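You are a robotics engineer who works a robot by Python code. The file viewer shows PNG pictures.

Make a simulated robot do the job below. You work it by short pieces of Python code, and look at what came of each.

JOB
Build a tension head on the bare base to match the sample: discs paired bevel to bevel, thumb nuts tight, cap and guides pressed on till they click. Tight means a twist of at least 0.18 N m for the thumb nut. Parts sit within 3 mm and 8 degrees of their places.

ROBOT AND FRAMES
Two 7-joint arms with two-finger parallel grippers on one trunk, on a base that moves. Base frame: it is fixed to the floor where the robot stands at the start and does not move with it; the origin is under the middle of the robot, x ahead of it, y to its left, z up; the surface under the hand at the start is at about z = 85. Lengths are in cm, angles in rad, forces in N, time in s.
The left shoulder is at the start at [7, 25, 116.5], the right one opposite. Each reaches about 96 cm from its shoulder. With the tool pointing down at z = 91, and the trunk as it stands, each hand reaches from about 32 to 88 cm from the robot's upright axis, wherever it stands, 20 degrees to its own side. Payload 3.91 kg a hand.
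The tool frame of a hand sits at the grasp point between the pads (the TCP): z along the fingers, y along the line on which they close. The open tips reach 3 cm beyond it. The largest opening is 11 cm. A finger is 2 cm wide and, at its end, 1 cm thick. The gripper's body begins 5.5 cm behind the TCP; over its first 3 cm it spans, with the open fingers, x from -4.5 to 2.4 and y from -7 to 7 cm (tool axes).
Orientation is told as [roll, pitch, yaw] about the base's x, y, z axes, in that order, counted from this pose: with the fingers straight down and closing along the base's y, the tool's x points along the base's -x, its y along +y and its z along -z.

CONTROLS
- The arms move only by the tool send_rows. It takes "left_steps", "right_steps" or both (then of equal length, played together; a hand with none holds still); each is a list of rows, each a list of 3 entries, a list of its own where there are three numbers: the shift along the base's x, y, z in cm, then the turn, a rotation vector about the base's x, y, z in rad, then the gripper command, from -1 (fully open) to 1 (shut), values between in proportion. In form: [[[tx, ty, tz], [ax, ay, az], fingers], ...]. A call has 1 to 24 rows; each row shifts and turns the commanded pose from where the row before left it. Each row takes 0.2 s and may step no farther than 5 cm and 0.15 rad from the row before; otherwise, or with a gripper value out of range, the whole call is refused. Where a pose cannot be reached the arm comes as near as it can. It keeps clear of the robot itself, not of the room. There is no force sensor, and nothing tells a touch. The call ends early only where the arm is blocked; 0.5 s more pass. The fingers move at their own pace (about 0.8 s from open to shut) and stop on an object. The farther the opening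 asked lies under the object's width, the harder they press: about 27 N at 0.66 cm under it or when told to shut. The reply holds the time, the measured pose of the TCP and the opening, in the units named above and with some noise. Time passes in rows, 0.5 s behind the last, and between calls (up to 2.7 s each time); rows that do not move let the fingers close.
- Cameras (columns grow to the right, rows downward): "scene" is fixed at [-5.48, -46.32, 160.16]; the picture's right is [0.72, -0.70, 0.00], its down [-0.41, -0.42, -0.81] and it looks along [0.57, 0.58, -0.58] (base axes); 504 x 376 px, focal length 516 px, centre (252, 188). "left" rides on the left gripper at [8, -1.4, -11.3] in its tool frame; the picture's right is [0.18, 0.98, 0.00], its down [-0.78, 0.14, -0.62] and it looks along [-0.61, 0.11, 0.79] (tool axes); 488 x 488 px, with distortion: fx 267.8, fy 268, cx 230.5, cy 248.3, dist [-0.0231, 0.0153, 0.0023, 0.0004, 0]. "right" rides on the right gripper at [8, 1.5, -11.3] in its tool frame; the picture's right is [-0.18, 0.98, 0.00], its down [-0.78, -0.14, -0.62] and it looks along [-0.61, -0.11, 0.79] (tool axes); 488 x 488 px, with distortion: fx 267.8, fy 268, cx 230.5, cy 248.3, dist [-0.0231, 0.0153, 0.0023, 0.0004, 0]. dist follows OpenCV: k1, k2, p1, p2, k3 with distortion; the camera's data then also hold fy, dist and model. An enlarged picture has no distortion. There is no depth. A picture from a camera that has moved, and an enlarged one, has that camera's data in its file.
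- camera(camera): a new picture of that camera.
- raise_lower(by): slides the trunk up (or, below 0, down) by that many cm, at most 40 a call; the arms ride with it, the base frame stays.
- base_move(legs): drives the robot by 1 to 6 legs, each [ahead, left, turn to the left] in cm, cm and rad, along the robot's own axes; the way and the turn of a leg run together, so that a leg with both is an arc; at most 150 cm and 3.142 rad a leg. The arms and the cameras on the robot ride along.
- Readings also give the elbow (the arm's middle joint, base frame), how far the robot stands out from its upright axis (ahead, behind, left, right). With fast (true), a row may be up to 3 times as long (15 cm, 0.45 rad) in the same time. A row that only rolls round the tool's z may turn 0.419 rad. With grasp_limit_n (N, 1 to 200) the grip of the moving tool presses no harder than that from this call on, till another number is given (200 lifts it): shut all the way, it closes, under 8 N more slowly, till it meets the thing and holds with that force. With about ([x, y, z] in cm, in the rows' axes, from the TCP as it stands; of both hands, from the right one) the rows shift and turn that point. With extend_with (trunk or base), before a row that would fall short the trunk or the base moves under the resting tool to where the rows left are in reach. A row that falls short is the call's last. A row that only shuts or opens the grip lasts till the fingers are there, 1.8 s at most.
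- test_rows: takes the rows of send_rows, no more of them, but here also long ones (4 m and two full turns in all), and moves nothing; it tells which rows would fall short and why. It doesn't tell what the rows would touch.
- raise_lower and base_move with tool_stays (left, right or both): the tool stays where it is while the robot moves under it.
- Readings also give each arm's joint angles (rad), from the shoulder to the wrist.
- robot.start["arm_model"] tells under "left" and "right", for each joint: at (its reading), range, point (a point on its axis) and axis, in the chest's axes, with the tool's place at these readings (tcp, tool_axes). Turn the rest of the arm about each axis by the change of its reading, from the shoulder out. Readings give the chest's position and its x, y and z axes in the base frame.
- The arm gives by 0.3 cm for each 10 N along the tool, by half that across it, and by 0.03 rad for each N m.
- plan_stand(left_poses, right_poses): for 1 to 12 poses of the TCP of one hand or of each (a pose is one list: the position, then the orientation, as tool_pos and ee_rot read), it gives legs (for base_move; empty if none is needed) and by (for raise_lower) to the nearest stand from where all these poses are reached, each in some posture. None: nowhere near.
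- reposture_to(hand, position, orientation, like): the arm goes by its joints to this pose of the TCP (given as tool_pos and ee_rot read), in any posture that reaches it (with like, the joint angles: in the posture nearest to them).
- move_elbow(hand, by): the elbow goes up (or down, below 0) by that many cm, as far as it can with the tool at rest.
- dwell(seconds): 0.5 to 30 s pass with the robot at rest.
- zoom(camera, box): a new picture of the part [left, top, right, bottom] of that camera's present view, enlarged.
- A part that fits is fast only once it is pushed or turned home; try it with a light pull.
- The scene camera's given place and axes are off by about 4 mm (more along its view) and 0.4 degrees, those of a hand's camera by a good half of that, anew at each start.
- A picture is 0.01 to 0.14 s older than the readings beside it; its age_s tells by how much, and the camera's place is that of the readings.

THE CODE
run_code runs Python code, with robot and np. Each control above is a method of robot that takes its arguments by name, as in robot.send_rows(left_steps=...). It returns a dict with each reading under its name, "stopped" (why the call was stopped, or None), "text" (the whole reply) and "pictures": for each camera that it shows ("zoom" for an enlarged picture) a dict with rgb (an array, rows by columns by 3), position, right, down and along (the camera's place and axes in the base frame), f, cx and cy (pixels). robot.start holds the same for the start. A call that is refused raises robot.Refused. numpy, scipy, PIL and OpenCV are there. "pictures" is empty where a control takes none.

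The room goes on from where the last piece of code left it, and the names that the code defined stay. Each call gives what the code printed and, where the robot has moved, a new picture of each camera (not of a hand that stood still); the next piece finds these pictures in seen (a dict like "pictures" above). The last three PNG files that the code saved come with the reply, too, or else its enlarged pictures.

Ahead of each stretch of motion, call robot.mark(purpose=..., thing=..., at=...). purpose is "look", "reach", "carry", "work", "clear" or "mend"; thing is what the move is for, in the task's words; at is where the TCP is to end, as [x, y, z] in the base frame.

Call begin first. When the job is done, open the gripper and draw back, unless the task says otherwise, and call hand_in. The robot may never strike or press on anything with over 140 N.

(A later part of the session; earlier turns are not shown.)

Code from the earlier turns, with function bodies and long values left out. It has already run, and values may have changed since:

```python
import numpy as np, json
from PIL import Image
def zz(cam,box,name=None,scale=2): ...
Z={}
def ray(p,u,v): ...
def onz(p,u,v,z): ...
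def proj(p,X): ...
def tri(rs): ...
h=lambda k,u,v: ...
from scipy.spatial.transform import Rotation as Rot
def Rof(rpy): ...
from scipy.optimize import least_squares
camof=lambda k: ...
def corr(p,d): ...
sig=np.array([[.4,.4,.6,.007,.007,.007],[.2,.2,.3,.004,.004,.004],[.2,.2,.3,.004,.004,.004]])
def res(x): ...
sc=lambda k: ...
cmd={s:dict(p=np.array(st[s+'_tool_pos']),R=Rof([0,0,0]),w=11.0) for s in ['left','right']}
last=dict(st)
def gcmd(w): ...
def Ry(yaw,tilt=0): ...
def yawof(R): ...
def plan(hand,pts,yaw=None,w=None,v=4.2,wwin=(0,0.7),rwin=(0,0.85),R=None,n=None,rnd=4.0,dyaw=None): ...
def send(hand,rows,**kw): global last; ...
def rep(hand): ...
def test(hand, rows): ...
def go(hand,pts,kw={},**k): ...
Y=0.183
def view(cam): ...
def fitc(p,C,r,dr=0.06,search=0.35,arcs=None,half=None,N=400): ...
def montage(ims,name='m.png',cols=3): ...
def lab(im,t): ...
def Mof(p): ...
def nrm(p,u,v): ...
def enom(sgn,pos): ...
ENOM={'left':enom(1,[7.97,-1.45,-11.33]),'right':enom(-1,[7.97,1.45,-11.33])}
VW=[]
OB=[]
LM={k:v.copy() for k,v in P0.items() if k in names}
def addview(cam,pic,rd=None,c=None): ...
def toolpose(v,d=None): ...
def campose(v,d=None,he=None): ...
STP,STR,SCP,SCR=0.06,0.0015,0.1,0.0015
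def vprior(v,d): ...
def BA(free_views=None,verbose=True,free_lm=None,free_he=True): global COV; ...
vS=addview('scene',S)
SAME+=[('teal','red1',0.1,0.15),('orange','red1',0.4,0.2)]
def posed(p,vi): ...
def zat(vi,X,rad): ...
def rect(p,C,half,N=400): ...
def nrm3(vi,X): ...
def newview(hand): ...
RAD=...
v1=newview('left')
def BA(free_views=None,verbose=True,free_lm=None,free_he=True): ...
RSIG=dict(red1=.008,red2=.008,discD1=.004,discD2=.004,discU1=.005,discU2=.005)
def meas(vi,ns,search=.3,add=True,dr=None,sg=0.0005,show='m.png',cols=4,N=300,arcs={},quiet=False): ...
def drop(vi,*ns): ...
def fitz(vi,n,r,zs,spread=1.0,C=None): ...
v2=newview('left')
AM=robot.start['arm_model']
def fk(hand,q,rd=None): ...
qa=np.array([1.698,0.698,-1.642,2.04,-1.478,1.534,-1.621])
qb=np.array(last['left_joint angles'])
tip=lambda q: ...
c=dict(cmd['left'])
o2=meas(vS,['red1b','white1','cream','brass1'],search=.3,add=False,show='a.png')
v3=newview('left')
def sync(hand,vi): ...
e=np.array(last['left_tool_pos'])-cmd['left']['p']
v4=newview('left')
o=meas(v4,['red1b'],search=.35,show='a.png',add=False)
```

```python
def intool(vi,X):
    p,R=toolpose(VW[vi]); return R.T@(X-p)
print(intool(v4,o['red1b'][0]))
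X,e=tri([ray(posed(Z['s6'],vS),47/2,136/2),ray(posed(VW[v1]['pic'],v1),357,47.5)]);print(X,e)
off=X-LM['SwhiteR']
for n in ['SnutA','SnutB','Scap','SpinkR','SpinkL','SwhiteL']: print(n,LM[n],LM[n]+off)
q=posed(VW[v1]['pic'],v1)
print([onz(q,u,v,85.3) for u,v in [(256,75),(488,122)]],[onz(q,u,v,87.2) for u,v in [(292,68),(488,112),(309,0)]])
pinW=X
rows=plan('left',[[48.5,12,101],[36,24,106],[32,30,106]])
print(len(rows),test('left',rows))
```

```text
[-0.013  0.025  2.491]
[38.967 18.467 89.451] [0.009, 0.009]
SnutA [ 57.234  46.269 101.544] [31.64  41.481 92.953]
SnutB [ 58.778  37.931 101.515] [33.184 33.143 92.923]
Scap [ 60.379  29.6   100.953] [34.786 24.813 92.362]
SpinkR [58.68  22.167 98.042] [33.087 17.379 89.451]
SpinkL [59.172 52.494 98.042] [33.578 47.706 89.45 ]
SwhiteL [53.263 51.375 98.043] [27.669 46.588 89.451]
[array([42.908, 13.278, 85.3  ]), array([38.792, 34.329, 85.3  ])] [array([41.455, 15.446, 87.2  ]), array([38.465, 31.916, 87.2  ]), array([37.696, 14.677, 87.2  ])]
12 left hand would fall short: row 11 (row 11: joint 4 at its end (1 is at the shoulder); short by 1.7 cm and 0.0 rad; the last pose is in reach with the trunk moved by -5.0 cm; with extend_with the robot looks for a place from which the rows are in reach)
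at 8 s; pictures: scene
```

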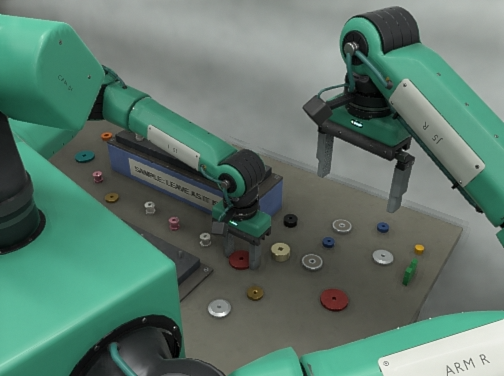

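```python
def ik(hand,p,R,q0,marg=0.08):
    lo,hi=np.array(AM[hand]['range']).T
    def f(q):
        pp,RR=fk(hand,q); return np.r_[pp-p,30*Rot.from_matrix(RR@R.T).as_rotvec(),0.02*(q-q0)]
    s=least_squares(f,np.clip(q0,lo+marg+1e-3,hi-marg-1e-3),bounds=(lo+marg,hi-marg),max_nfev=40)
    return s.x,np.linalg.norm(s.fun[:6])
RT=[('cap',77.6,-13,88.2,.18),('nut2',78.2,-3.6,88.3,.18),('green',69,-15.5,97,.3),('discU1',37,5,88,.18),('A',31.6,41.5,91,.18),('Ahi',31.6,41.5,99,.18),('slot',29,52,98,.18),('pinkR',33,17.4,91,.18),('Chi',34.8,24.8,98,.18),('black',65.4,12.5,88.4,1.75)]
LT=[('orange',56.7,75,88.2,.18),('teal',46.7,70,88,.18),('whiteL',27.7,46.6,91,.18),('whiteLhi',27.7,46.6,97,.18),('Ahi',31.6,41.5,97,.18),('C',34.8,24.8,91,.18),('pinkR',33,17.4,91,.18),('white1',47.2,20.8,88.5,.18)]
def tob(c,x,y,z,yaw):
    bx,by,hd,dz=c; v=Rot.from_euler('z',-hd).apply([x-bx,y-by,0]); return np.array([v[0],v[1],z-116.4-dz]),Ry(yaw-hd)
for c in [(-5,30,.18,0),(-5,30,.18,8),(-4,26,.3,5),(-6,28,.26,5),(-8,30,.18,0)]:
    print(c)
    for hand,T in [('right',RT),('left',LT)]:
        o_=[]
        for n,*P in T:
            p,R=tob(c,*P); q,e=ik(hand,p,R,np.array([1.6,.6,-1.5,1.9,-1.5,1.5,-1.5]))
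            o_.append('%s e%.1f j2 %.2f j4 %.2f j7 %.1f'%(n,e,q[1],q[3],q[6]))
        print('  ',hand,' | '.join(o_))
```

```text
(-5, 30, 0.18, 0)
   right cap e5.6 j2 0.87 j4 0.97 j7 -2.9 | nut2 e2.7 j2 0.73 j4 0.89 j7 -2.9 | green e5.2 j2 1.11 j4 1.33 j7 -2.9 | discU1 e0.0 j2 1.32 j4 2.38 j7 -2.1 | A e0.0 j2 0.21 j4 2.04 j7 -1.3 | Ahi e0.0 j2 0.21 j4 2.05 j7 -1.3 | slot e0.0 j2 -0.07 j4 1.80 j7 -1.3 | pinkR e0.6 j2 0.90 j4 2.43 j7 -1.7 | Chi e0.0 j2 0.70 j4 2.33 j7 -1.5 | black e17.4 j2 0.60 j4 1.90 j7 -2.9
   left orange e0.0 j2 0.76 j4 1.31 j7 -2.6 | teal e0.0 j2 0.92 j4 1.75 j7 -2.3 | whiteL e0.0 j2 0.64 j4 2.37 j7 -1.4 | whiteLhi e0.0 j2 0.64 j4 2.39 j7 -1.4 | Ahi e0.0 j2 0.48 j4 2.23 j7 -1.4 | C e0.0 j2 0.02 j4 1.86 j7 -1.3 | pinkR e0.0 j2 -0.17 j4 1.73 j7 -1.2 | white1 e0.0 j2 -0.12 j4 1.39 j7 -1.6
(-5, 30, 0.18, 8)
   right cap e6.1 j2 0.83 j4 0.91 j7 -2.9 | nut2 e3.3 j2 0.69 j4 0.84 j7 -2.9 | green e5.1 j2 1.09 j4 1.31 j7 -2.9 | discU1 e0.0 j2 1.25 j4 2.29 j7 -2.0 | A e0.0 j2 0.20 j4 1.98 j7 -1.3 | Ahi e0.0 j2 0.21 j4 2.04 j7 -1.3 | slot e0.0 j2 -0.07 j4 1.78 j7 -1.3 | pinkR e0.0 j2 0.91 j4 2.38 j7 -1.6 | Chi e0.0 j2 0.69 j4 2.31 j7 -1.5 | black e15.9 j2 0.59 j4 1.79 j7 -2.9
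   left orange e0.0 j2 0.72 j4 1.24 j7 -2.6 | teal e0.0 j2 0.88 j4 1.67 j7 -2.3 | whiteL e0.0 j2 0.63 j4 2.30 j7 -1.4 | whiteLhi e0.0 j2 0.64 j4 2.36 j7 -1.4 | Ahi e0.0 j2 0.47 j4 2.21 j7 -1.4 | C e0.0 j2 0.02 j4 1.80 j7 -1.3 | pinkR e0.0 j2 -0.17 j4 1.68 j7 -1.3 | white1 e0.0 j2 -0.14 j4 1.31 j7 -1.7
(-4, 26, 0.3, 5)
   right cap e3.1 j2 1.01 j4 1.03 j7 -2.9 | nut2 e0.1 j2 0.86 j4 0.95 j7 -2.9 | green e2.6 j2 1.27 j4 1.43 j7 -2.9 | discU1 e0.0 j2 1.35 j4 2.42 j7 -1.9 | A e0.0 j2 0.22 j4 2.00 j7 -1.2 | Ahi e0.0 j2 0.22 j4 2.05 j7 -1.2 | slot e0.0 j2 -0.05 j4 1.77 j7 -1.2 | pinkR e1.1 j2 0.90 j4 2.43 j7 -1.6 | Chi e0.0 j2 0.71 j4 2.37 j7 -1.4 | black e14.7 j2 0.69 j4 1.89 j7 -2.9
   left orange e0.0 j2 0.59 j4 1.11 j7 -2.7 | teal e0.0 j2 0.79 j4 1.59 j7 -2.4 | whiteL e0.0 j2 0.63 j4 2.30 j7 -1.6 | whiteLhi e0.0 j2 0.64 j4 2.34 j7 -1.5 | Ahi e0.0 j2 0.46 j4 2.20 j7 -1.5 | C e0.0 j2 -0.00 j4 1.85 j7 -1.4 | pinkR e0.0 j2 -0.19 j4 1.75 j7 -1.3 | white1 e0.0 j2 -0.17 j4 1.36 j7 -1.7
(-6, 28, 0.26, 5)
   right cap e5.0 j2 0.93 j4 0.96 j7 -2.9 | nut2 e2.2 j2 0.79 j4 0.88 j7 -2.9 | green e4.3 j2 1.18 j4 1.35 j7 -2.9 | discU1 e0.0 j2 1.33 j4 2.35 j7 -2.0 | A e0.0 j2 0.25 j4 1.99 j7 -1.3 | Ahi e0.0 j2 0.25 j4 2.04 j7 -1.3 | slot e0.0 j2 -0.02 j4 1.77 j7 -1.3 | pinkR e0.0 j2 0.95 j4 2.42 j7 -1.6 | Chi e0.0 j2 0.74 j4 2.32 j7 -1.5 | black e16.0 j2 0.66 j4 1.84 j7 -2.9
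   left orange e0.0 j2 0.59 j4 1.10 j7 -2.7 | teal e0.0 j2 0.78 j4 1.58 j7 -2.4 | whiteL e0.0 j2 0.60 j4 2.26 j7 -1.5 | whiteLhi e0.0 j2 0.61 j4 2.31 j7 -1.5 | Ahi e0.0 j2 0.44 j4 2.16 j7 -1.5 | C e0.0 j2 -0.01 j4 1.79 j7 -1.4 | pinkR e0.0 j2 -0.20 j4 1.67 j7 -1.3 | white1 e0.0 j2 -0.19 j4 1.28 j7 -1.7
(-8, 30, 0.18, 0)
   right cap e7.2 j2 0.82 j4 0.89 j7 -2.9 | nut2 e4.4 j2 0.68 j4 0.81 j7 -2.9 | green e6.4 j2 1.05 j4 1.25 j7 -2.9 | discU1 e0.0 j2 1.28 j4 2.29 j7 -2.1 | A e0.0 j2 0.23 j4 1.98 j7 -1.4 | Ahi e0.0 j2 0.24 j4 1.99 j7 -1.4 | slot e0.0 j2 -0.04 j4 1.75 j7 -1.4 | pinkR e0.0 j2 0.93 j4 2.37 j7 -1.7 | Chi e0.0 j2 0.71 j4 2.25 j7 -1.6 | black e18.6 j2 0.59 j4 1.83 j7 -2.9
   left orange e0.0 j2 0.68 j4 1.18 j7 -2.6 | teal e0.0 j2 0.86 j4 1.64 j7 -2.4 | whiteL e0.0 j2 0.63 j4 2.29 j7 -1.5 | whiteLhi e0.0 j2 0.63 j4 2.31 j7 -1.5 | Ahi e0.0 j2 0.47 j4 2.15 j7 -1.5 | C e0.0 j2 0.02 j4 1.78 j7 -1.4 | pinkR e0.0 j2 -0.16 j4 1.66 j7 -1.3 | white1 e0.0 j2 -0.15 j4 1.27 j7 -1.7
at 8 s; pictures: none, as the robot has not moved
```

```python
sync('left',v4)
HELD={'left':dict(n='red1b',t=intool(v4,o['red1b'][0]))}
robot.mark(purpose='carry',thing='red felt washer',at=[31.6,41.5,90.5])
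r=go('left',[[48.0,11.3,103]],v=4.0)
before=dict(last)
r=robot.base_move(legs=[[-3.9,26.9,0.181]])
last=r; print(r['text'])
```

```text
left t 10.2 pos [ 47.87  11.29 102.96] err [-0.13 -0.01 -0.04] rot [-0.001, 0.002, 0.183] rerr [-0.001  0.002  0.   ] w 5.02 q [ 1.73  0.64 -1.6   2.06 -1.43  1.57 -1.54]
clock: 12.5
left_tool_pos: [38.63, 46.51, 102.99]
left_ee_rot: [-0.003, 0.002, 0.366]
left_width: 5.02
left_joint angles: [1.73, 0.646, -1.597, 2.061, -1.428, 1.573, -1.545]
left_elbow: [23.96, 80.84, 121.27]
right_tool_pos: [43.52, 22.24, 119.13]
right_ee_rot: [-0.001, 0.001, 0.183]
right_width: 10.98
right_joint angles: [1.712, 0.6, -1.129, 1.915, -1.262, 2.011, -1.73]
right_elbow: [41.87, -11.0, 122.34]
trunk travel left (down, up): [-59.9, 34.1]
robot x, y, heading: [-6.22, 27.01, 0.183]
stands out: [52.8, 29.0, 54.4, 54.0]
chest position: [-5.91, 26.82, 116.34]
chest axes: [[0.9829, 0.1839, -0.0038], [-0.184, 0.9829, -0.0008], [0.0036, 0.0015, 1.0]]
at 13 s; pictures: scene, right, left
```

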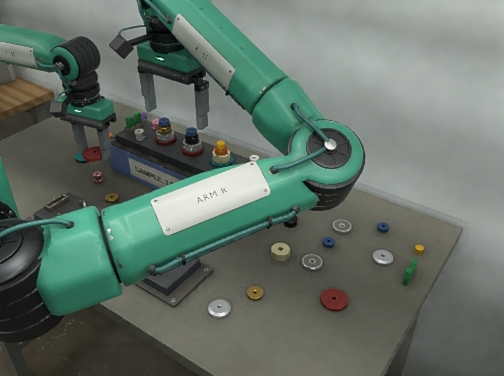

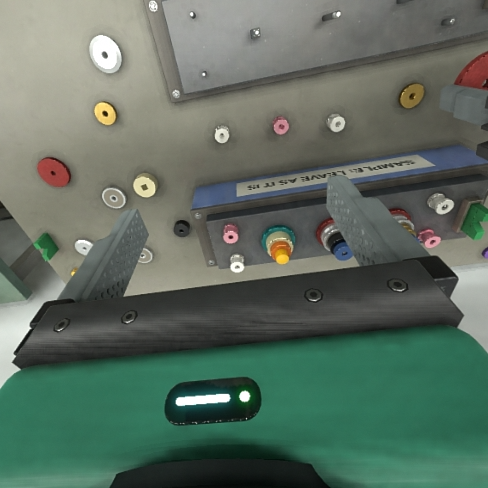

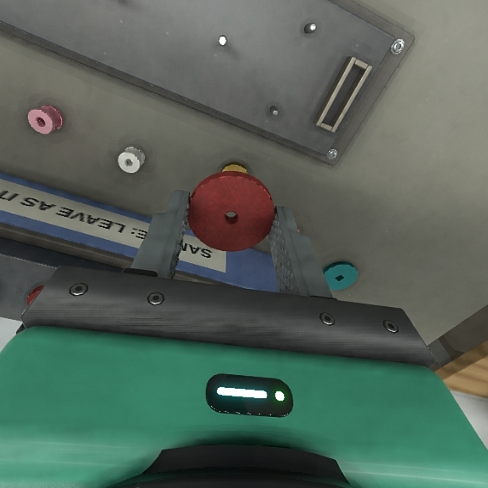

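```python
for v in VW: v['old']=True
def vprior(v,d):
    if v['cam']=='scene': return np.r_[d/(sig[0]*2),np.zeros(6)]
    p,R=toolpose(v,d); ep,eM=ENOM[v['cam']]
    a,b=(np.array([1/25,1/25,.5]),np.array([.5,.5,1/10])) if v.get('old') else (1,1)
    return np.r_[a*d[:3]/STP,b*d[3:]/STR,a*(p+R@ep-v['cp'])/SCP,b*Rot.from_matrix(R@eM@v['cM'].T).as_rotvec()/SCR]
for s in ['left','right']:
    cmd[s]['p']=np.array(last[s+'_tool_pos']); cmd[s]['R']=Ry(last[s+'_ee_rot'][2])
v5=newview('left'); vR2=newview('right')
o=meas(v5,['white2','pink1','teal'],search=.6,show=None)
o=meas(vR2,['white1','white2','pink1','discU1','brass1','brass2','red2','discD1','screw'],search=.6,show=None)
Z['b1']=zz('right',[225,0,355,65],'a.png'); Z['b1']['vi']=vR2
Z['b2']=zz('left',[200,0,330,130],'b.png'); Z['b2']['vi']=v5
Z['b3']=zz('left',[290,25,430,165],'c.png'); Z['b3']['vi']=v5
```

```text
white2 d [ 0.078 -0.034  0.   ] r 1.108
pink1 d [ 0.089 -0.091  0.   ] r 1.108
teal d [0.107 0.13  0.   ] r 2.594
white1 d [0.008 0.012 0.   ] r 1.104
white2 d [0.033 0.038 0.   ] r 1.103
pink1 d [0.018 0.036 0.   ] r 1.102
discU1 d [-0.036  0.009  0.   ] r 1.604
brass1 d [-0.044  0.002  0.   ] r 1.589
brass2 d [0.043 0.005 0.   ] r 1.594
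red2 d [-0.04  -0.028  0.   ] r 2.612
discD1 d [-0.013 -0.033  0.   ] r 1.803
screw d [-0.031  0.074  0.   ] r 0.509
at 13 s; pictures: a.png, b.png, c.png
```

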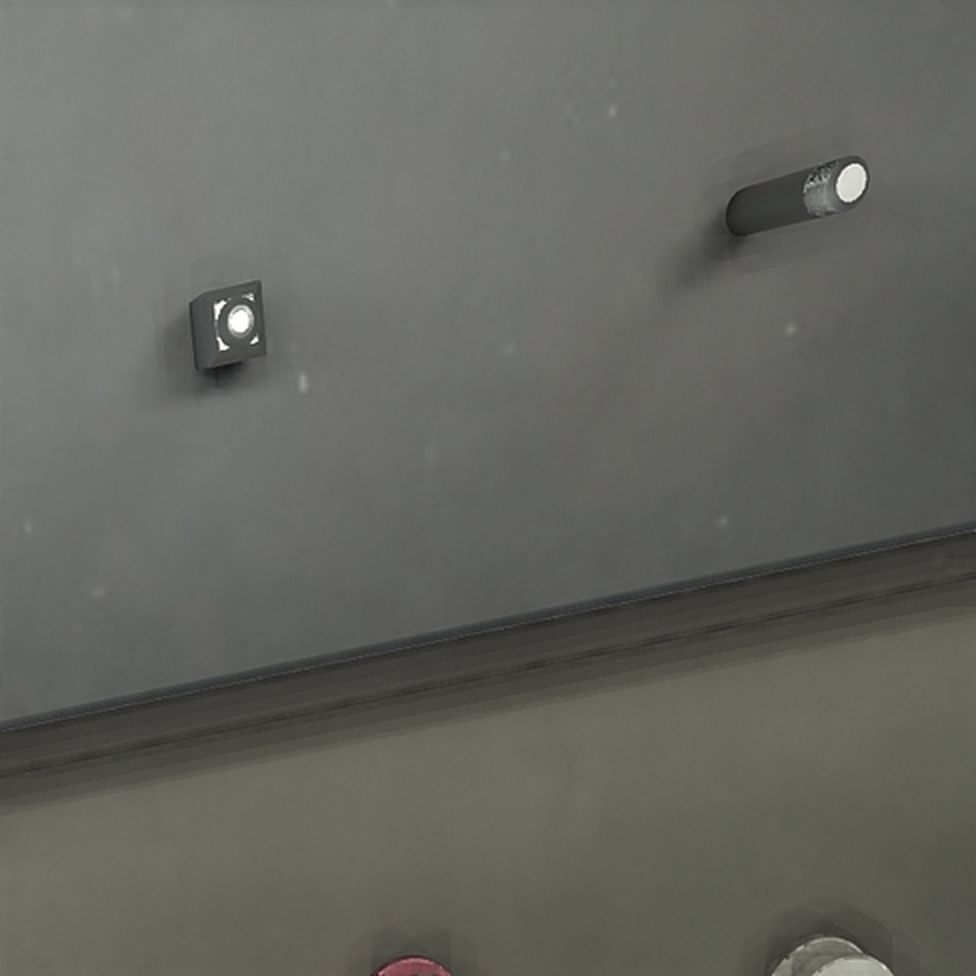

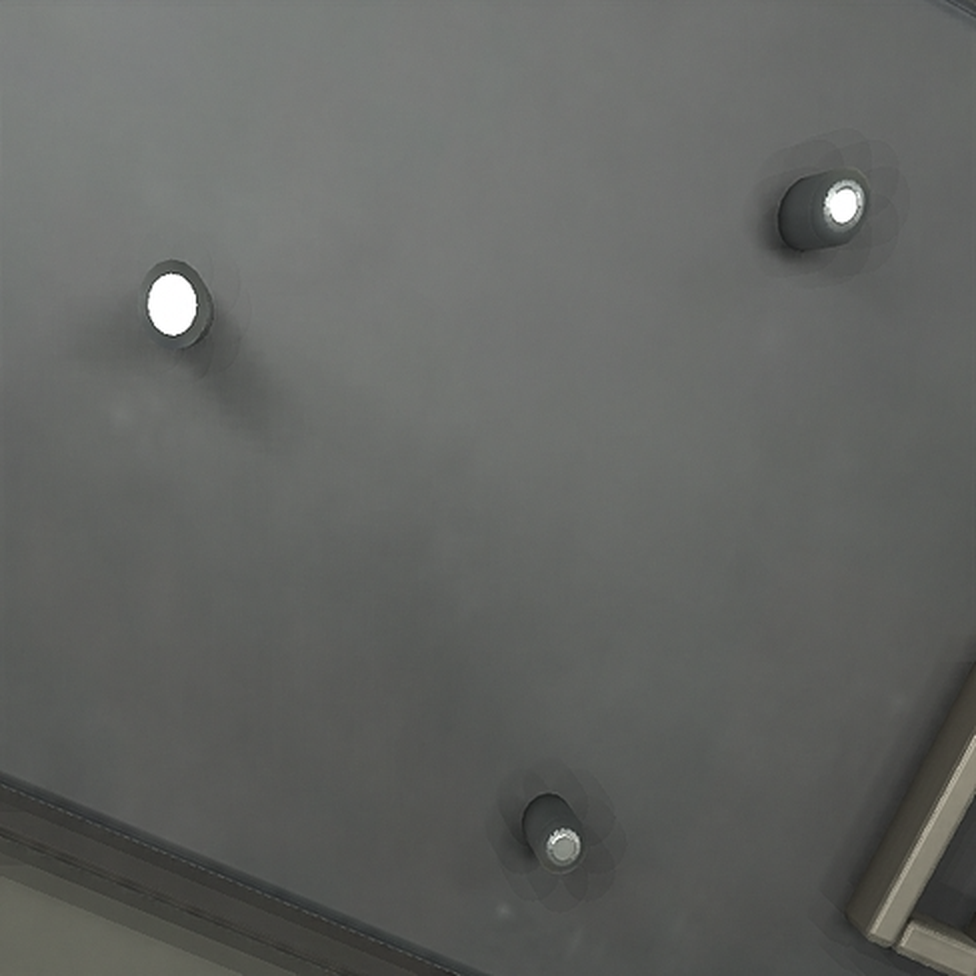

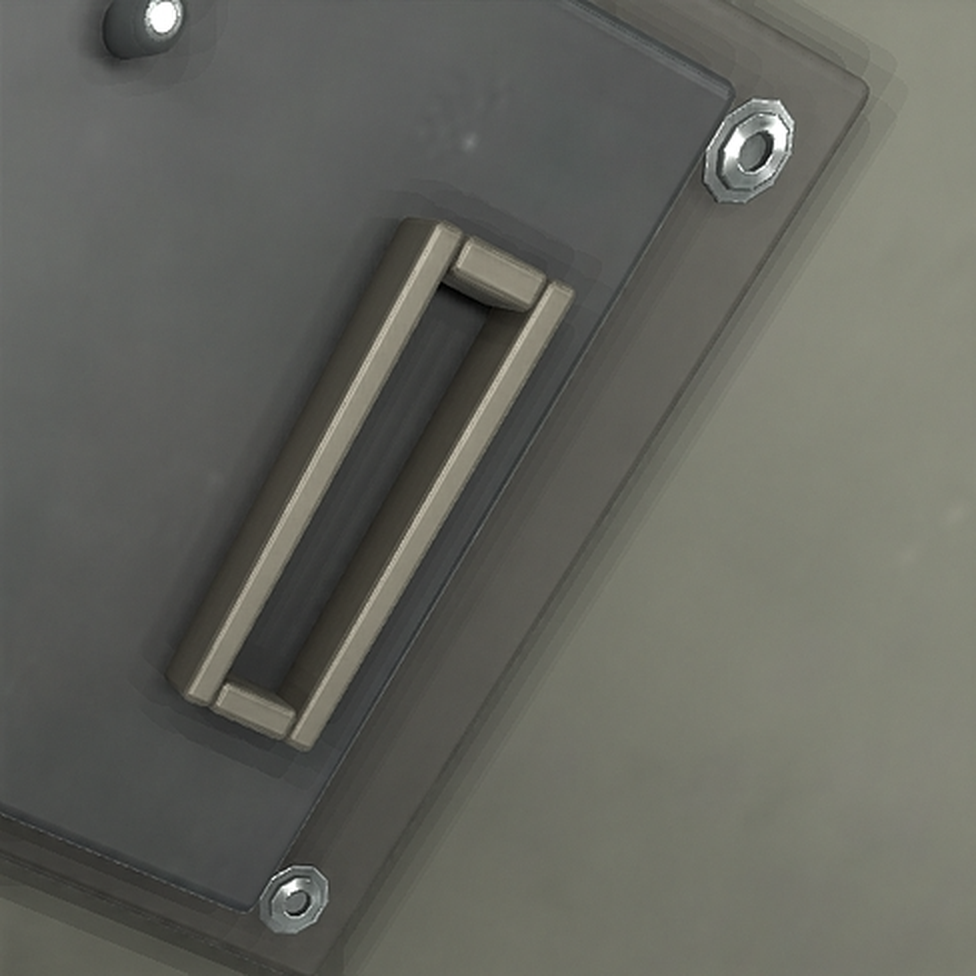

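```python
BA()
qR=posed(VW[vR2]['pic'],vR2); qL=posed(VW[v5]['pic'],v5)
pz=lambda k,u,v:ray(posed(Z[k],Z[k]['vi']),u/2,v/2)
def zon(k,u,v,z): return onz(posed(Z[k],Z[k]['vi']),u/2,v/2,z)
print(tri([pz('b2',563,847),ray(qR,451.5,21.5)]))
LM['nWR']=pinW.copy(); LM['nPL']=zon('b2',563,847,89.45); LM['nWL']=zon('b2',843,204,89.45); LM['nPR']=onz(qR,192.5,14.5,89.45)
for z in [91,92,93,94]: print(z,zon('b2',172,304,z),zon('b1',850,182,z),zon('b1',239,320,z))
print([ (n,LM[n]) for n in ['nWR','nPL','nWL','nPR']])
print('B foot',zon('b1',744,212,87.3))
zz('scene',[20,175,100,235],'a.png'); zz('scene',[130,250,220,317],'b.png'); Z['b4']=zz('right',[140,0,270,130],'c.png'); Z['b4']['vi']=vR2
```

```text
BA n 89 rms 0.32 worst [(0, 'screw', 1.5), (9, 'screw', 1.3), (2, 'discU2', 1.0), (2, 'screw', 1.0)] depth [(0, 'discD2', -1.8), (0, 'discD1', -1.2), (9, 'red2', 1.2)]
 HE [ 0.048 -0.18  -0.064  0.005 -0.003  0.001] [0.042 0.042 0.068 0.002 0.002 0.002] [-0.144  0.017  0.298  0.001  0.001 -0.001]
(array([33.602, 47.861, 89.153]), [0.003, 0.003])
91 [31.661 41.586 91.   ] [33.047 33.917 91.   ] [34.685 24.975 91.   ]
92 [31.656 41.614 92.   ] [33.113 33.614 92.   ] [34.71 24.9  92.  ]
93 [31.651 41.643 93.   ] [33.179 33.311 93.   ] [34.734 24.825 93.   ]
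94 [31.646 41.671 94.   ] [33.246 33.009 94.   ] [34.759 24.75  94.   ]
[('nWR', array([38.967, 18.467, 89.451])), ('nPL', array([33.575, 47.794, 89.45 ])), ('nWL', array([27.663, 46.704, 89.45 ])), ('nPR', array([33.067, 17.537, 89.45 ]))]
B foot [33.179 33.403 87.3  ]
at 13 s; pictures: a.png, b.png, c.png
```

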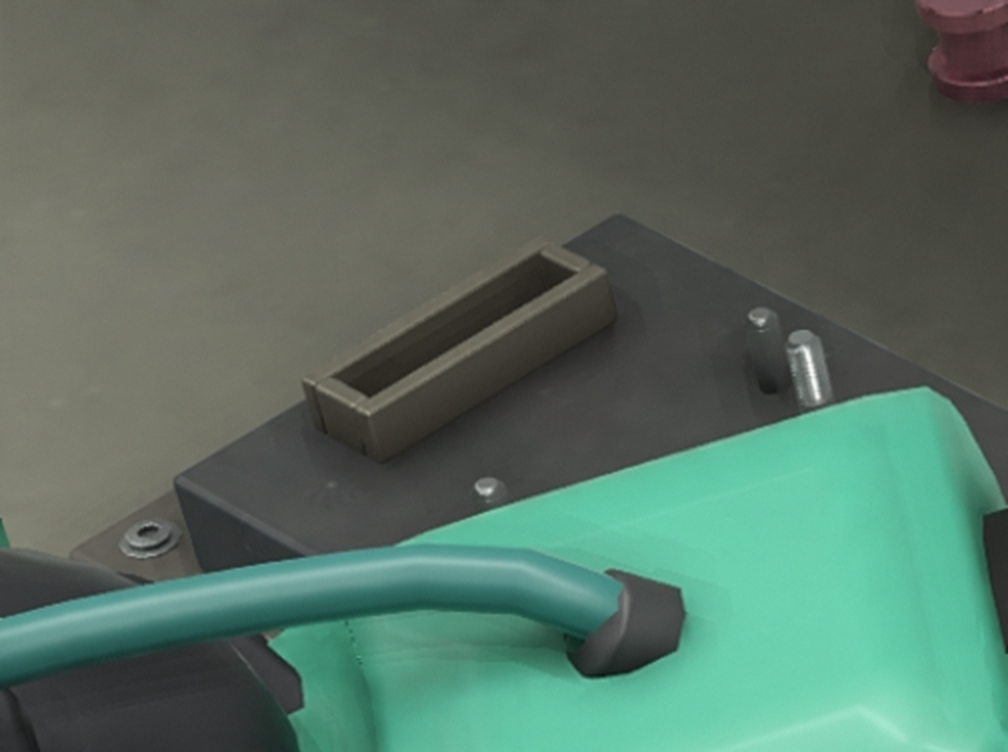

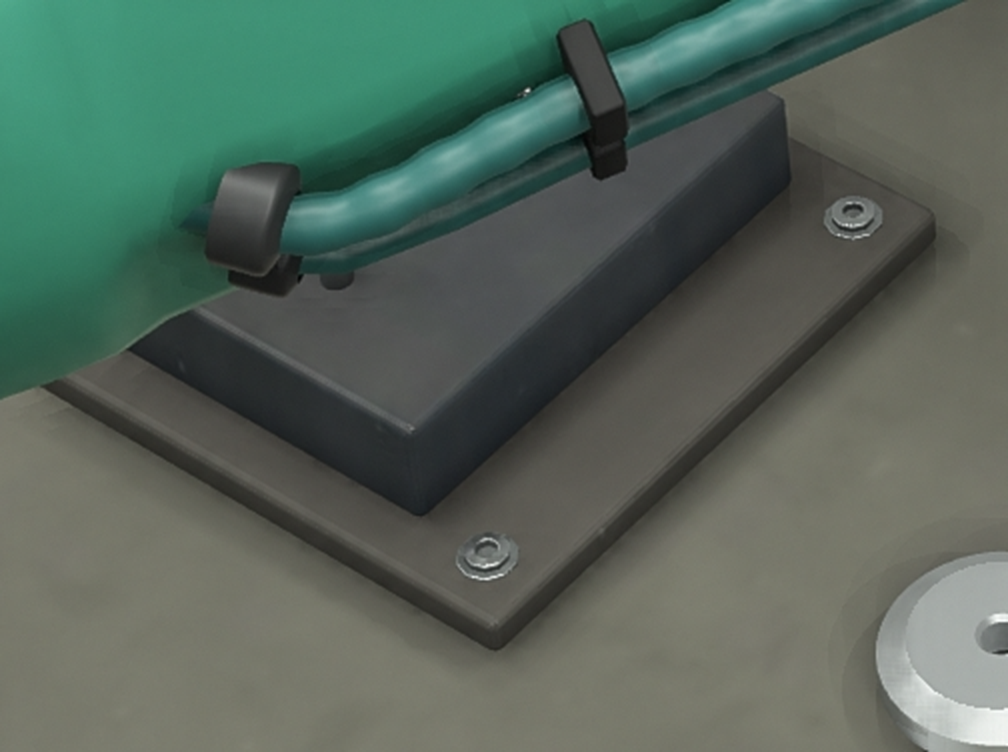

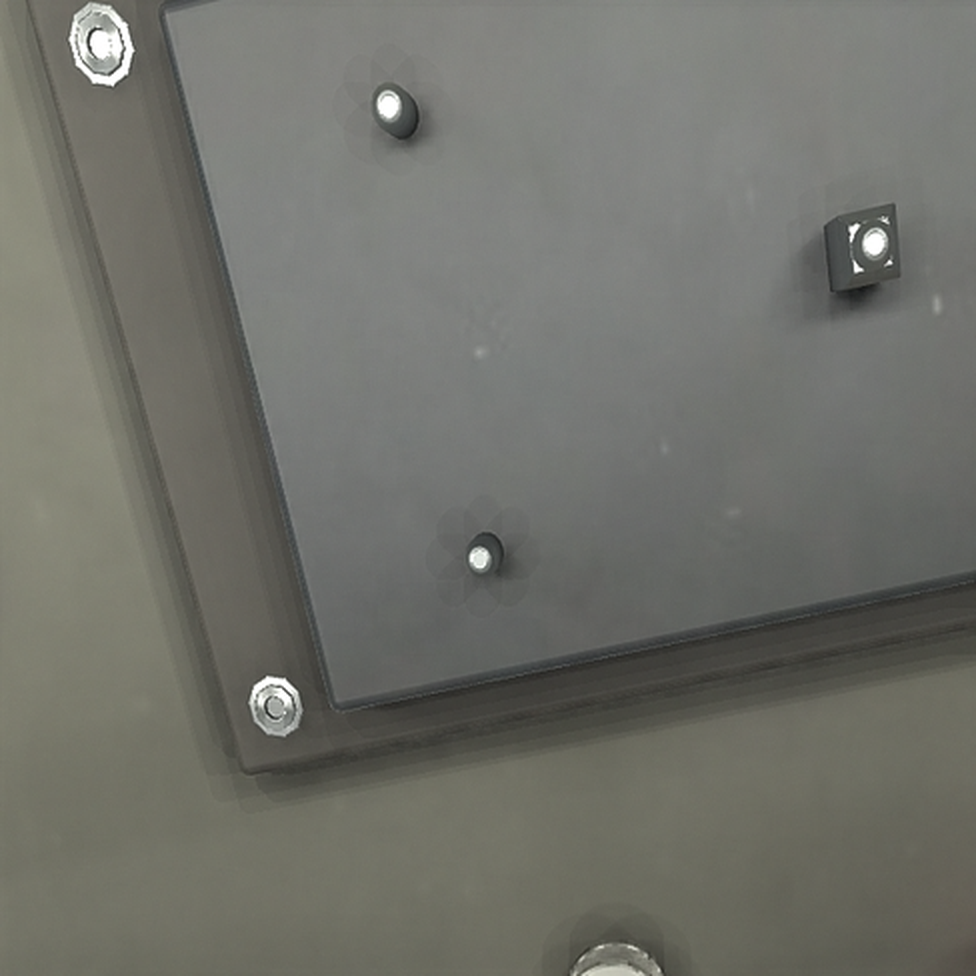

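```python
Z['sa']=zz('scene',[20,175,100,235]); Z['sa']['vi']=vS
Z['sb']=zz('scene',[130,250,220,317]); Z['sb']['vi']=vS
LM['pA'],e=tri([pz('b2',172,304),pz('sa',801,338)]);print(LM['pA'],e)
LM['pB']=zon('b1',850,182,92.7); LM['pC']=zon('b1',239,320,92.0)
LM['nPR']=zon('b4',388,104,89.4)
LM['kNL'],e=tri([pz('b3',756,150),pz('sa',148,529)]);print(LM['kNL'],e)
LM['kFL']=zon('b3',297,901,LM['kNL'][2]); LM['kNR'],e=tri([pz('b4',98,43),pz('sb',486,546)]);print(LM['kNR'],e); LM['kFR'],e=tri([pz('b4',274,707),pz('sb',853,209)]);print(LM['kFR'],e)
for n,k,u,v in [('pA','sa',801,338),('nPL','sa',759,316),('nWL','sa',487,485),('kNL','sa',148,529),('kNR','sb',486,546),('kFR','sb',853,209)]: OB.append((vS,n,nrm(Z[k],u/2,v/2),0.0003))
OB.append((vS,'nWR',nrm(Z['s6'],47/2,136/2),0.0004))
RAD.update(pA=.19,pB=.19,pC=.11,nPR=.12,nWR=.12,nPL=.12,nWL=.12,kNL=.18,kFL=.18,kNR=.18,kFR=.18)
o=meas(v5,['pA','nPL','nWL','kNL','kFL'],search=.15,dr=.04,show='a.png',N=240,cols=5)
o=meas(vR2,['pB','pC','nPR','nWR','nPL','kNR','kFR'],search=.2,dr=.04,show='b.png',N=240,cols=5)
SAME+=[(a,b,0,.005) for a,b in [('nPR','nWR'),('nPL','nWL'),('nPR','nPL'),('kNL','kFL'),('kNL','kNR'),('kNR','kFR')]]
SAME+=[('pB','pA',0,.3),('pC','pA',-.7,.5)]
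for i in range(len(VW)): drop(i,'screw')
BA()
for n in ['pA','pB','pC','nPR','nWR','nPL','nWL','kNL','kFL','kNR','kFR']: print(n,LM[n],COV[n])
```

```text
[31.644 41.652 93.244] [0.006, 0.006]
[24.305 54.427 85.931] [0.015, 0.015]
[32.058 12.285 85.912] [0.013, 0.013]
[41.706 14.048 85.894] [0.004, 0.004]
pA d [0.01 0.   0.  ] r 0.199
nPL d [-0.022 -0.023  0.   ] r 0.164
nWL d [-0.016 -0.013  0.   ] r 0.160
kNL d [0.02  0.001 0.   ] r 0.196
kFL d [0.022 0.035 0.   ] r 0.197
pB d [0.006 0.019 0.   ] r 0.203
pC d [-0.019  0.009  0.   ] r 0.163
nPR d [-0.003  0.007  0.   ] r 0.167
nWR d [-0.043  0.052  0.   ] r 0.160
nPL d [-0.011 -0.009  0.   ] r 0.156
kNR d [0.026 0.028 0.   ] r 0.168
kFR d [0.004 0.013 0.   ] r 0.199
BA n 101 rms 0.26 worst [(0, 'nWR', 1.4), (2, 'discU2', 1.0), (2, 'black', 0.8), (0, 'SwhiteR', 0.8)] depth [(0, 'discD2', -1.8), (0, 'discD1', -1.2), (9, 'red2', 1.1)]
 HE [ 0.042 -0.187 -0.064  0.004 -0.003  0.001] [0.04  0.042 0.068 0.002 0.002 0.002] [-0.126  0.043  0.282  0.001  0.    -0.002]
pA [31.651 41.653 93.243] [0.064 0.06  0.088]
pB [33.196 33.255 93.243] [0.075 0.112 0.313]
pC [34.701 24.863 92.543] [0.083 0.077 0.508]
nPR [33.02  17.434 89.451] [0.093 0.071 0.084]
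nWR [38.93  18.505 89.451] [0.092 0.069 0.084]
nPL [33.553 47.776 89.45 ] [0.067 0.063 0.084]
nWL [27.644 46.695 89.45 ] [0.068 0.066 0.084]
kNL [24.313 54.452 85.901] [0.075 0.077 0.084]
kFL [33.964 56.216 85.901] [0.075 0.075 0.084]
kNR [32.075 12.293 85.901] [0.103 0.073 0.084]
kFR [41.711 14.044 85.901] [0.101 0.071 0.084]
at 13 s; pictures: a.png, b.png
```

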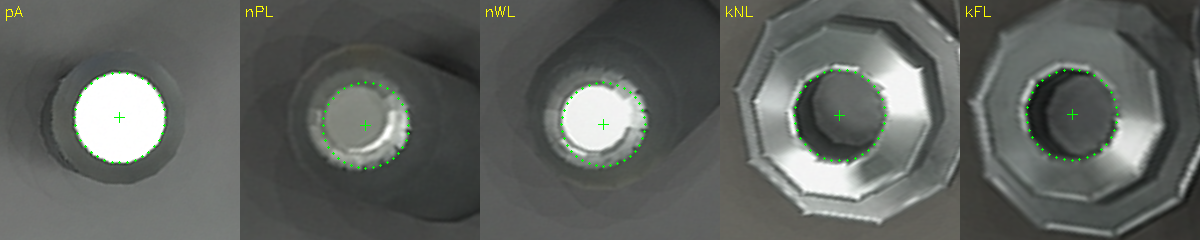

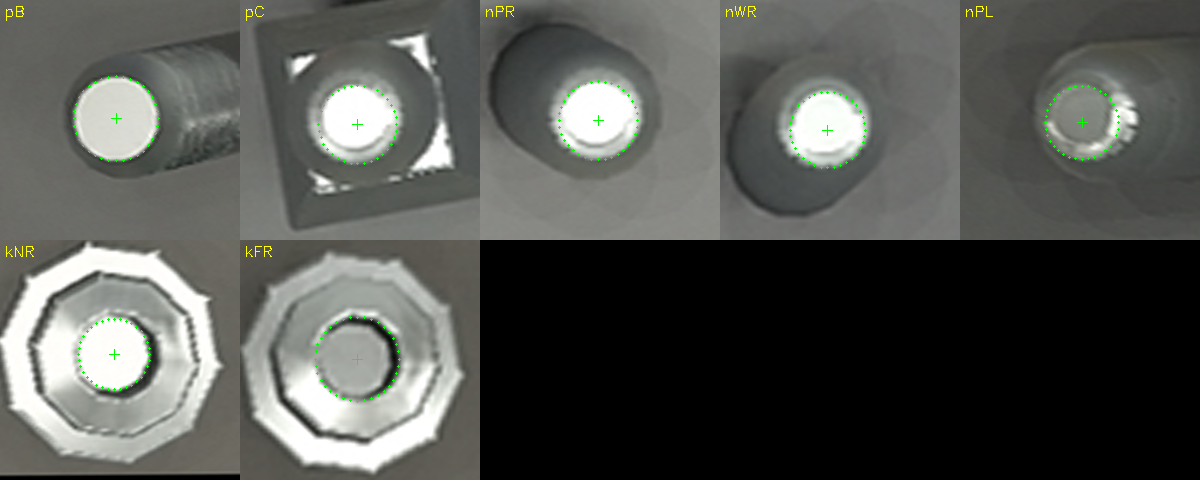

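```python
RAD.update(pA=.2,pB=.2,pC=.13,nPR=.13,nWR=.13,nPL=.13,nWL=.13,kNL=.197,kFL=.197,kNR=.197,kFR=.197)
o=meas(v5,['nPL','nWL'],search=.1,dr=.0,show='a.png',N=240,cols=5,quiet=True)
o=meas(vR2,['pC','nPR','nWR','nPL'],search=.1,dr=.0,show='b.png',N=240,cols=5,quiet=True); drop(vR2,'kNR')
OB.append((vR2,'kNR',nrm(Z['b4'],98/2,43/2),0.0007)); BA()
print('block',tri([pz('sb',412,430),pz('b4',165,12)]),tri([pz('sb',781,99),pz('b4',338,706)]))
def held(hand,vi,r=None,search=.25,arcs=None,show='h.png',dr=None):
    H=HELD[hand]; p,R=toolpose(VW[vi]); C=p+R@H['t']; rr=r or RAD[H['n']]
    z=zat(vi,C,rr+search+.25); X,r_,im=fitc(z,C,rr,dr=(max(.02,.02*rr) if dr is None else dr),search=search,N=400,arcs=arcs)
    t=R.T@(X-p); hh=campose(VW[vi])[0][2]-X[2]
    print('held',H['n'],'world',X,'tool',t,'moved',t-H['t'],'r %.3f'%r_,'dz by size %.3f'%(hh-hh*rr/r_))
    if show: Image.fromarray(im).save(show)
    return X,t
held('left',v5)
sync('left',v5)
A=LM['pA']
r=go('left',[[33.5,42.9,100.0],[A[0],A[1],97.1]],v=3.0,rnd=3)
v6=newview('left')
```

```text
BA n 101 rms 0.29 worst [(0, 'nWR', 1.4), (2, 'discU2', 1.0), (8, 'nPL', 1.0), (9, 'nPL', 0.9)] depth [(0, 'discD2', -1.9), (0, 'discD1', -1.4), (9, 'red2', 1.3)]
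 HE [ 0.032 -0.182 -0.06   0.005 -0.002  0.002] [0.04  0.042 0.068 0.002 0.002 0.002] [-0.15   0.035  0.247  0.001  0.001 -0.002]
block (array([31.817, 13.79 , 87.745]), [0.009, 0.009]) (array([41.411, 15.579, 87.756]), [0.015, 0.015])
held red1b world [ 38.628  46.514 100.435] tool [-0.013  0.026  2.491] moved [ 0.     0.001 -0.   ] r 2.601 dz by size 0.007
left t 14.1 pos [31.48 41.63 96.96] err [-0.167 -0.029 -0.14 ] rot [-0.001, 0.002, 0.366] rerr [-0.002  0.002  0.   ] w 5.02 q [ 1.64  0.56 -1.65  2.25 -1.55  1.5  -1.28]
at 14 s; pictures: scene, left, a.png, b.png, h.png
```

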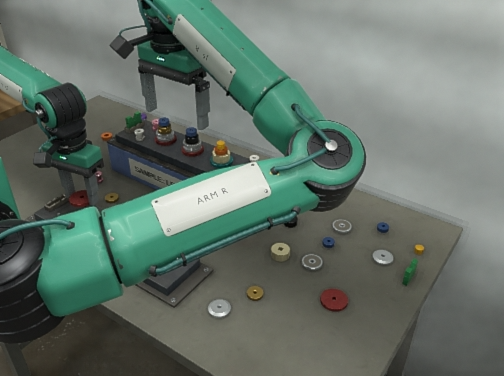

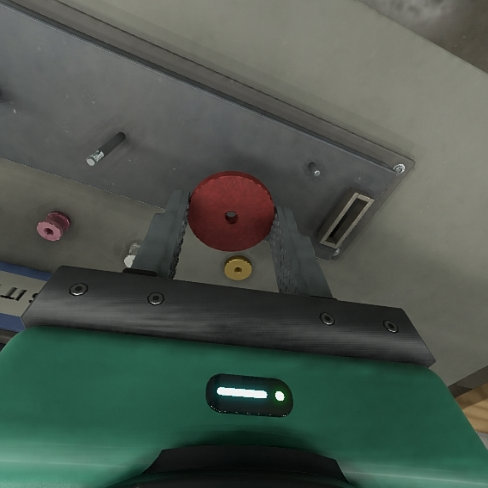

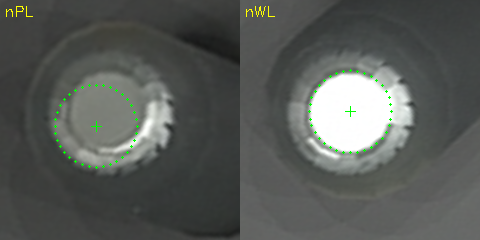

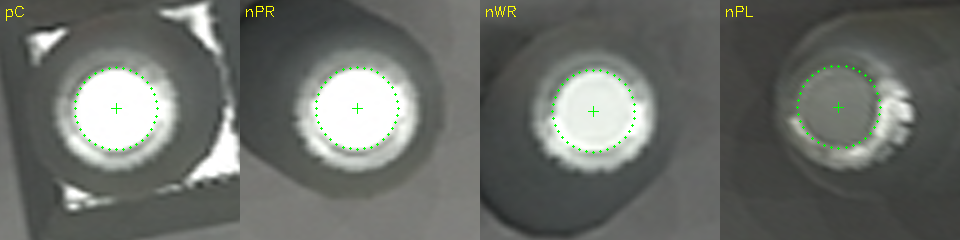

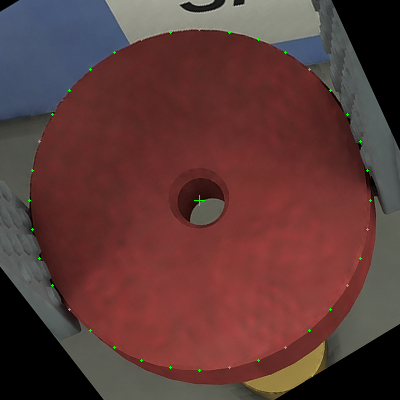

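```python
drop(v5,'nPL'); OB.append((v5,'nPL',nrm(Z['b2'],563/2,846/2),0.0007))
o=meas(v6,['nWL','kNL','brass2','pink1'],search=.25,dr=.0,show=None)
BA(free_views=[v6],free_lm=[],free_he=False)
o=meas(v6,['pB'],search=.4,dr=.0,show='a.png');BA()
o=meas(v6,['nWL','kNL','kFL','brass2','pink1','pB'],search=.08,dr=.0,show='a.png',N=240,cols=6)
BA()
X,t=held('left',v6); print('A',LM['pA'],'B',LM['pB'],'need',LM['pA']-X, 'tool',toolpose(VW[v6])[0])
```

```text
nWL d [-0.033 -0.05   0.   ] r 0.130
kNL d [-0.028 -0.125  0.   ] r 0.197
brass2 d [-0.083 -0.095  0.   ] r 1.600
pink1 d [-0.144  0.006  0.   ] r 1.105
BA n 4 rms 1.09 worst [(10, 'nWL', 1.9), (10, 'brass2', 1.5), (10, 'kNL', 1.5), (10, 'pink1', 1.2)] depth []
pB d [ 0.029 -0.004  0.   ] r 0.200
BA n 106 rms 0.27 worst [(2, 'discU2', 1.1), (0, 'nWR', 1.0), (9, 'nPL', 0.9), (2, 'black', 0.8)] depth [(0, 'discD2', -1.8), (9, 'red2', 1.2), (0, 'discD1', -1.2)]
 HE [ 0.04  -0.198 -0.065  0.004 -0.003  0.001] [0.039 0.038 0.068 0.002 0.002 0.002] [-0.143  0.03   0.286  0.001  0.    -0.002]
nWL d [-0.066  0.01   0.   ] r 0.130
kNL d [-0.002 -0.007  0.   ] r 0.197
kFL d [-0.009 -0.028  0.   ] r 0.197
brass2 d [ 0.002 -0.002  0.   ] r 1.600
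pink1 d [-0.012 -0.     0.   ] r 1.105
pB d [0.002 0.004 0.   ] r 0.200
BA n 107 rms 0.33 worst [(10, 'nWL', 1.7), (0, 'nWR', 1.4), (8, 'nWL', 1.2), (2, 'discU2', 1.1)] depth [(0, 'discD2', -1.9), (0, 'discD1', -1.3), (9, 'red2', 1.2)]
 HE [ 0.032 -0.185 -0.064  0.004 -0.002  0.001] [0.039 0.037 0.068 0.002 0.002 0.002] [-0.109  0.026  0.287  0.001 -0.    -0.002]
held red1b world [31.534 41.638 94.553] tool [-0.014  0.027  2.491] moved [-0.     0.002  0.   ] r 2.601 dz by size 0.007
A [31.637 41.655 93.196] B [33.186 33.249 93.259] need [ 0.103  0.017 -1.357] tool [31.538 41.608 97.044]
at 14 s; pictures: a.png, h.png
```

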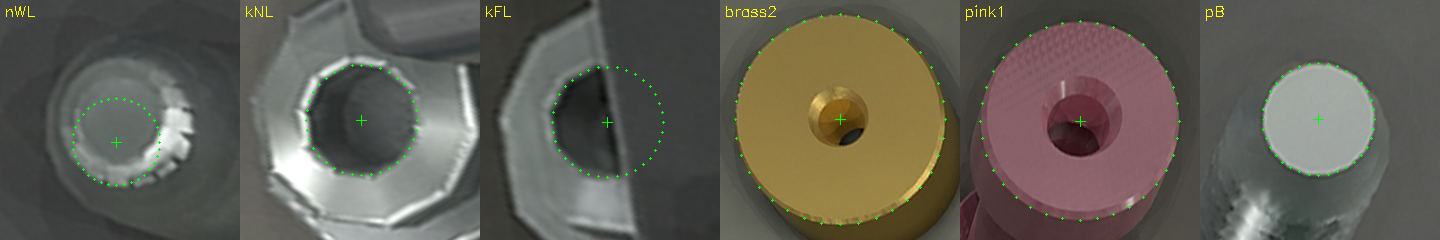

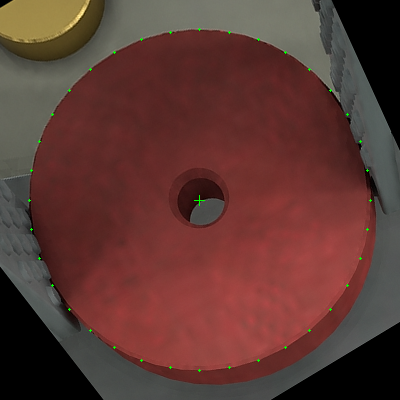

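```python
drop(v6,'nWL','kFL'); BA(verbose=False)
X,t=held('left',v6,show=None); need=LM['pA']-X; print(need)
BZ=87.75
sync('left',v6); p=cmd['left']['p']
rows=[[[need[0],need[1],-.15],[0,0,0],gcmd(4.4)]]+[[[0,0,-.35],[0,0,0],gcmd(4.4)]]*4
send('left',rows)
v7=newview('left')
o=meas(v7,['kNL','brass2','pink1','pB'],search=.25,dr=.0,show='a.png',N=240,cols=6); BA()
X,t=held('left',v7); print('A',LM['pA'],'need',LM['pA']-X, 'tool',toolpose(VW[v7])[0])
```

```text
held red1b world [31.521 41.655 94.545] tool [-0.014  0.028  2.491] moved [-0.     0.003 -0.   ] r 2.603 dz by size 0.014
[ 0.136 -0.017 -1.336]
left t 16.1 pos [31.66 41.67 95.42] err [ 0.001  0.06  -0.066] rot [-0.001, 0.002, 0.366] rerr [-0.002  0.002  0.   ] w 5.02 q [ 1.63  0.56 -1.68  2.24 -1.59  1.48 -1.28]
kNL d [-0.047 -0.113  0.   ] r 0.197
brass2 d [-0.158 -0.013  0.   ] r 1.600
pink1 d [-0.202  0.12   0.   ] r 1.105
pB d [-0.139  0.106  0.   ] r 0.200
BA n 109 rms 0.27 worst [(0, 'nWR', 1.1), (2, 'discU2', 1.1), (9, 'nPL', 1.0), (8, 'nPL', 0.8)] depth [(0, 'discD2', -1.8), (9, 'red2', 1.3), (0, 'discD1', -1.3)]
 HE [ 0.044 -0.198 -0.067  0.004 -0.003  0.001] [0.039 0.037 0.068 0.002 0.002 0.002] [-0.131  0.02   0.306  0.001  0.    -0.002]
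held red1b world [31.705 41.646 93.065] tool [-0.015  0.028  2.491] moved [-0.002  0.002 -0.   ] r 2.603 dz by size 0.014
A [31.654 41.646 93.181] need [-0.051  0.     0.116] tool [31.707 41.616 95.556]
at 16 s; pictures: scene, left, a.png, h.png
```

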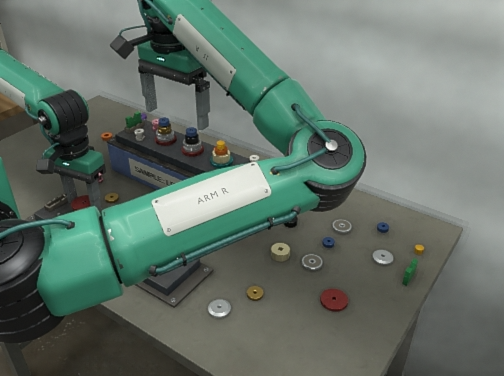

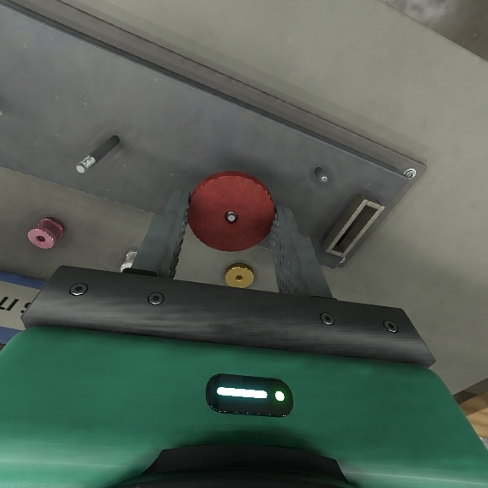

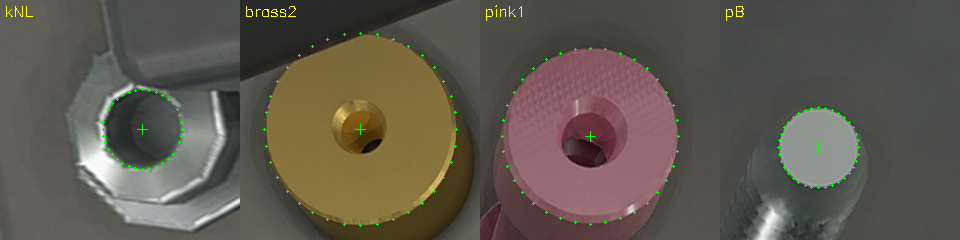

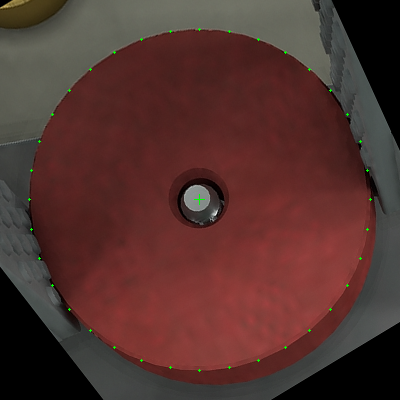

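```python
o=meas(v7,['pA'],search=.1,dr=.0,show=None); BA(verbose=False)
X,t=held('left',v7,show=None); sync('left',v7)
Z0=[0,0,0]
def vrows(dz,w,dxy=(0,0),v=1.2,end=0.35):
    n=max(2,int(np.ceil(abs(dz)/v+0.8))); a=np.ones(n); a[0]=.6; a[-1]=min(.6,end/v*1.2); a/=a.sum()
    rows=[[[0,0,dz*k],Z0,gcmd(w)] for k in a]; rows[0][0][0]=float(dxy[0]); rows[0][0][1]=float(dxy[1]); return rows
def send2(L,R_,**kw):
    global last
    n=max(len(L),len(R_)); pad=lambda r:r+[[Z0,Z0,r[-1][2]]]*(n-len(r)); L=pad(L);R_=pad(R_)
    for i in range(0,n,24):
        r=robot.send_rows(left_steps=L[i:i+24],right_steps=R_[i:i+24],**kw); last=r
        for hand,rows in (('left',L),('right',R_)):
            c=cmd[hand]
            for t,a,g in rows[i:i+24]: c['p']=c['p']+t; c['R']=Rot.from_rotvec(a).as_matrix()@c['R']; c['w']=5.5*(1-g)
        if r['stopped']: print('STOPPED',r['stopped'],r['text']); break
    rep('left');rep('right'); return r
dz=BZ+0.02-(X[2]-0.75); print(dz)
robot.mark(purpose='carry',thing='red felt washer',at=[31.65,41.65,91.0])
send('left',vrows(dz,4.4,(-0.02,0))+[[Z0,Z0,gcmd(4.4)]])
v8=newview('left'); o=meas(v8,['pA','pB','kNL'],search=.25,dr=.0,show=None); BA(verbose=False)
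X,t=held('left',v8)
```

```text
pA d [0.02  0.007 0.   ] r 0.200
held red1b world [31.704 41.646 93.063] tool [-0.014  0.027  2.491] moved [-0.001  0.002 -0.   ] r 2.603 dz by size 0.016
-4.543288536754929
left t 17.4 pos [31.78 41.66 90.98] err [ 0.094  0.042 -0.031] rot [-0.001, 0.002, 0.366] rerr [-0.002  0.002  0.   ] w 5.02 q [ 1.55  0.56 -1.74  2.23 -1.7   1.44 -1.28]
pA d [-0.     0.032  0.   ] r 0.200
pB d [0.013 0.076 0.   ] r 0.200
kNL d [ 0.03  -0.043  0.   ] r 0.197
held red1b world [31.753 41.649 88.538] tool [-0.019  0.027  2.491] moved [-0.005  0.002 -0.   ] r 2.606 dz by size 0.033
at 17 s; pictures: scene, left, h.png
```

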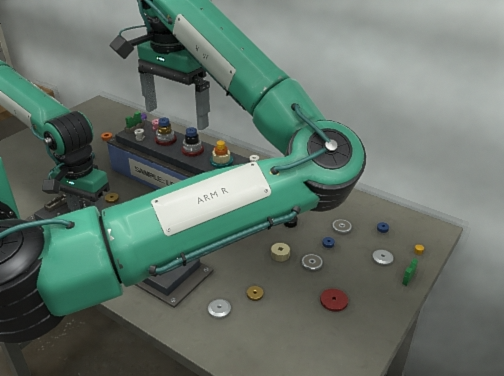

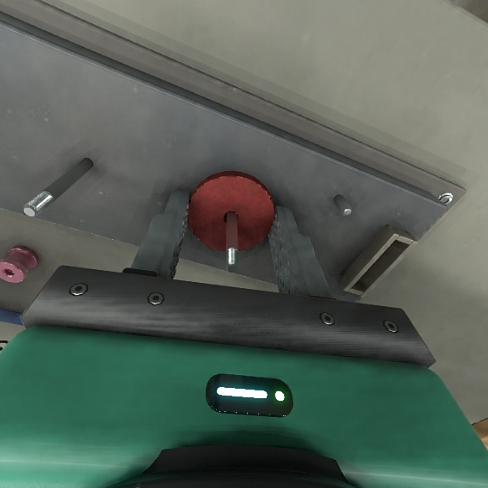

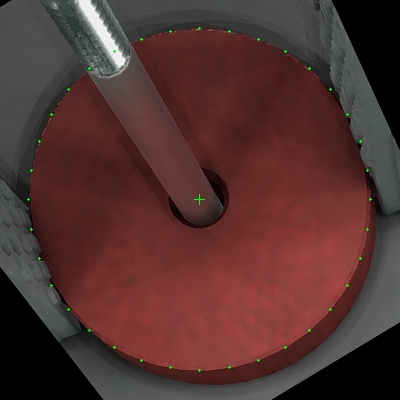

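```python
def release(hand,w,ztop,thing):
    p=cmd[hand]['p']; robot.mark(purpose='clear',thing=thing,at=[round(float(p[0]),1),round(float(p[1]),1),ztop])
    dz=ztop-p[2]; n=max(2,int(np.ceil(dz/2.5))+1); a=np.ones(n); a[0]=.35; a[-1]=.8; a/=a.sum()
    return send(hand,[[Z0,Z0,gcmd(w)]]+[[[0,0,dz*k],Z0,gcmd(w)] for k in a])
sync('left',v8); cmd['right']['p']=toolpose(VW[vR2])[0].copy()
release('left',6.3,97.8,'red felt washer')
T=LM['teal']; R2=LM['red2']
L=plan('left',[[36,52,99],[T[0],T[1],97],[T[0],T[1],90.0]],yaw=Y,w=6.8,v=4.0,rnd=5)
Rr=plan('right',[[R2[0],R2[1],99],[R2[0],R2[1],90.0]],yaw=0.0,w=6.8,v=4.0,rnd=6)
print(len(L),len(Rr),test('left',L),test('right',Rr))
```

```text
left t 19.3 pos [31.68 41.66 97.69] err [-0.069  0.042 -0.11 ] rot [-0.001, 0.002, 0.366] rerr [-0.002  0.002  0.   ] w 6.34 q [ 1.66  0.56 -1.65  2.25 -1.54  1.5  -1.28]
12 15 every row is in reach every row is in reach
at 19 s; pictures: scene, left
```

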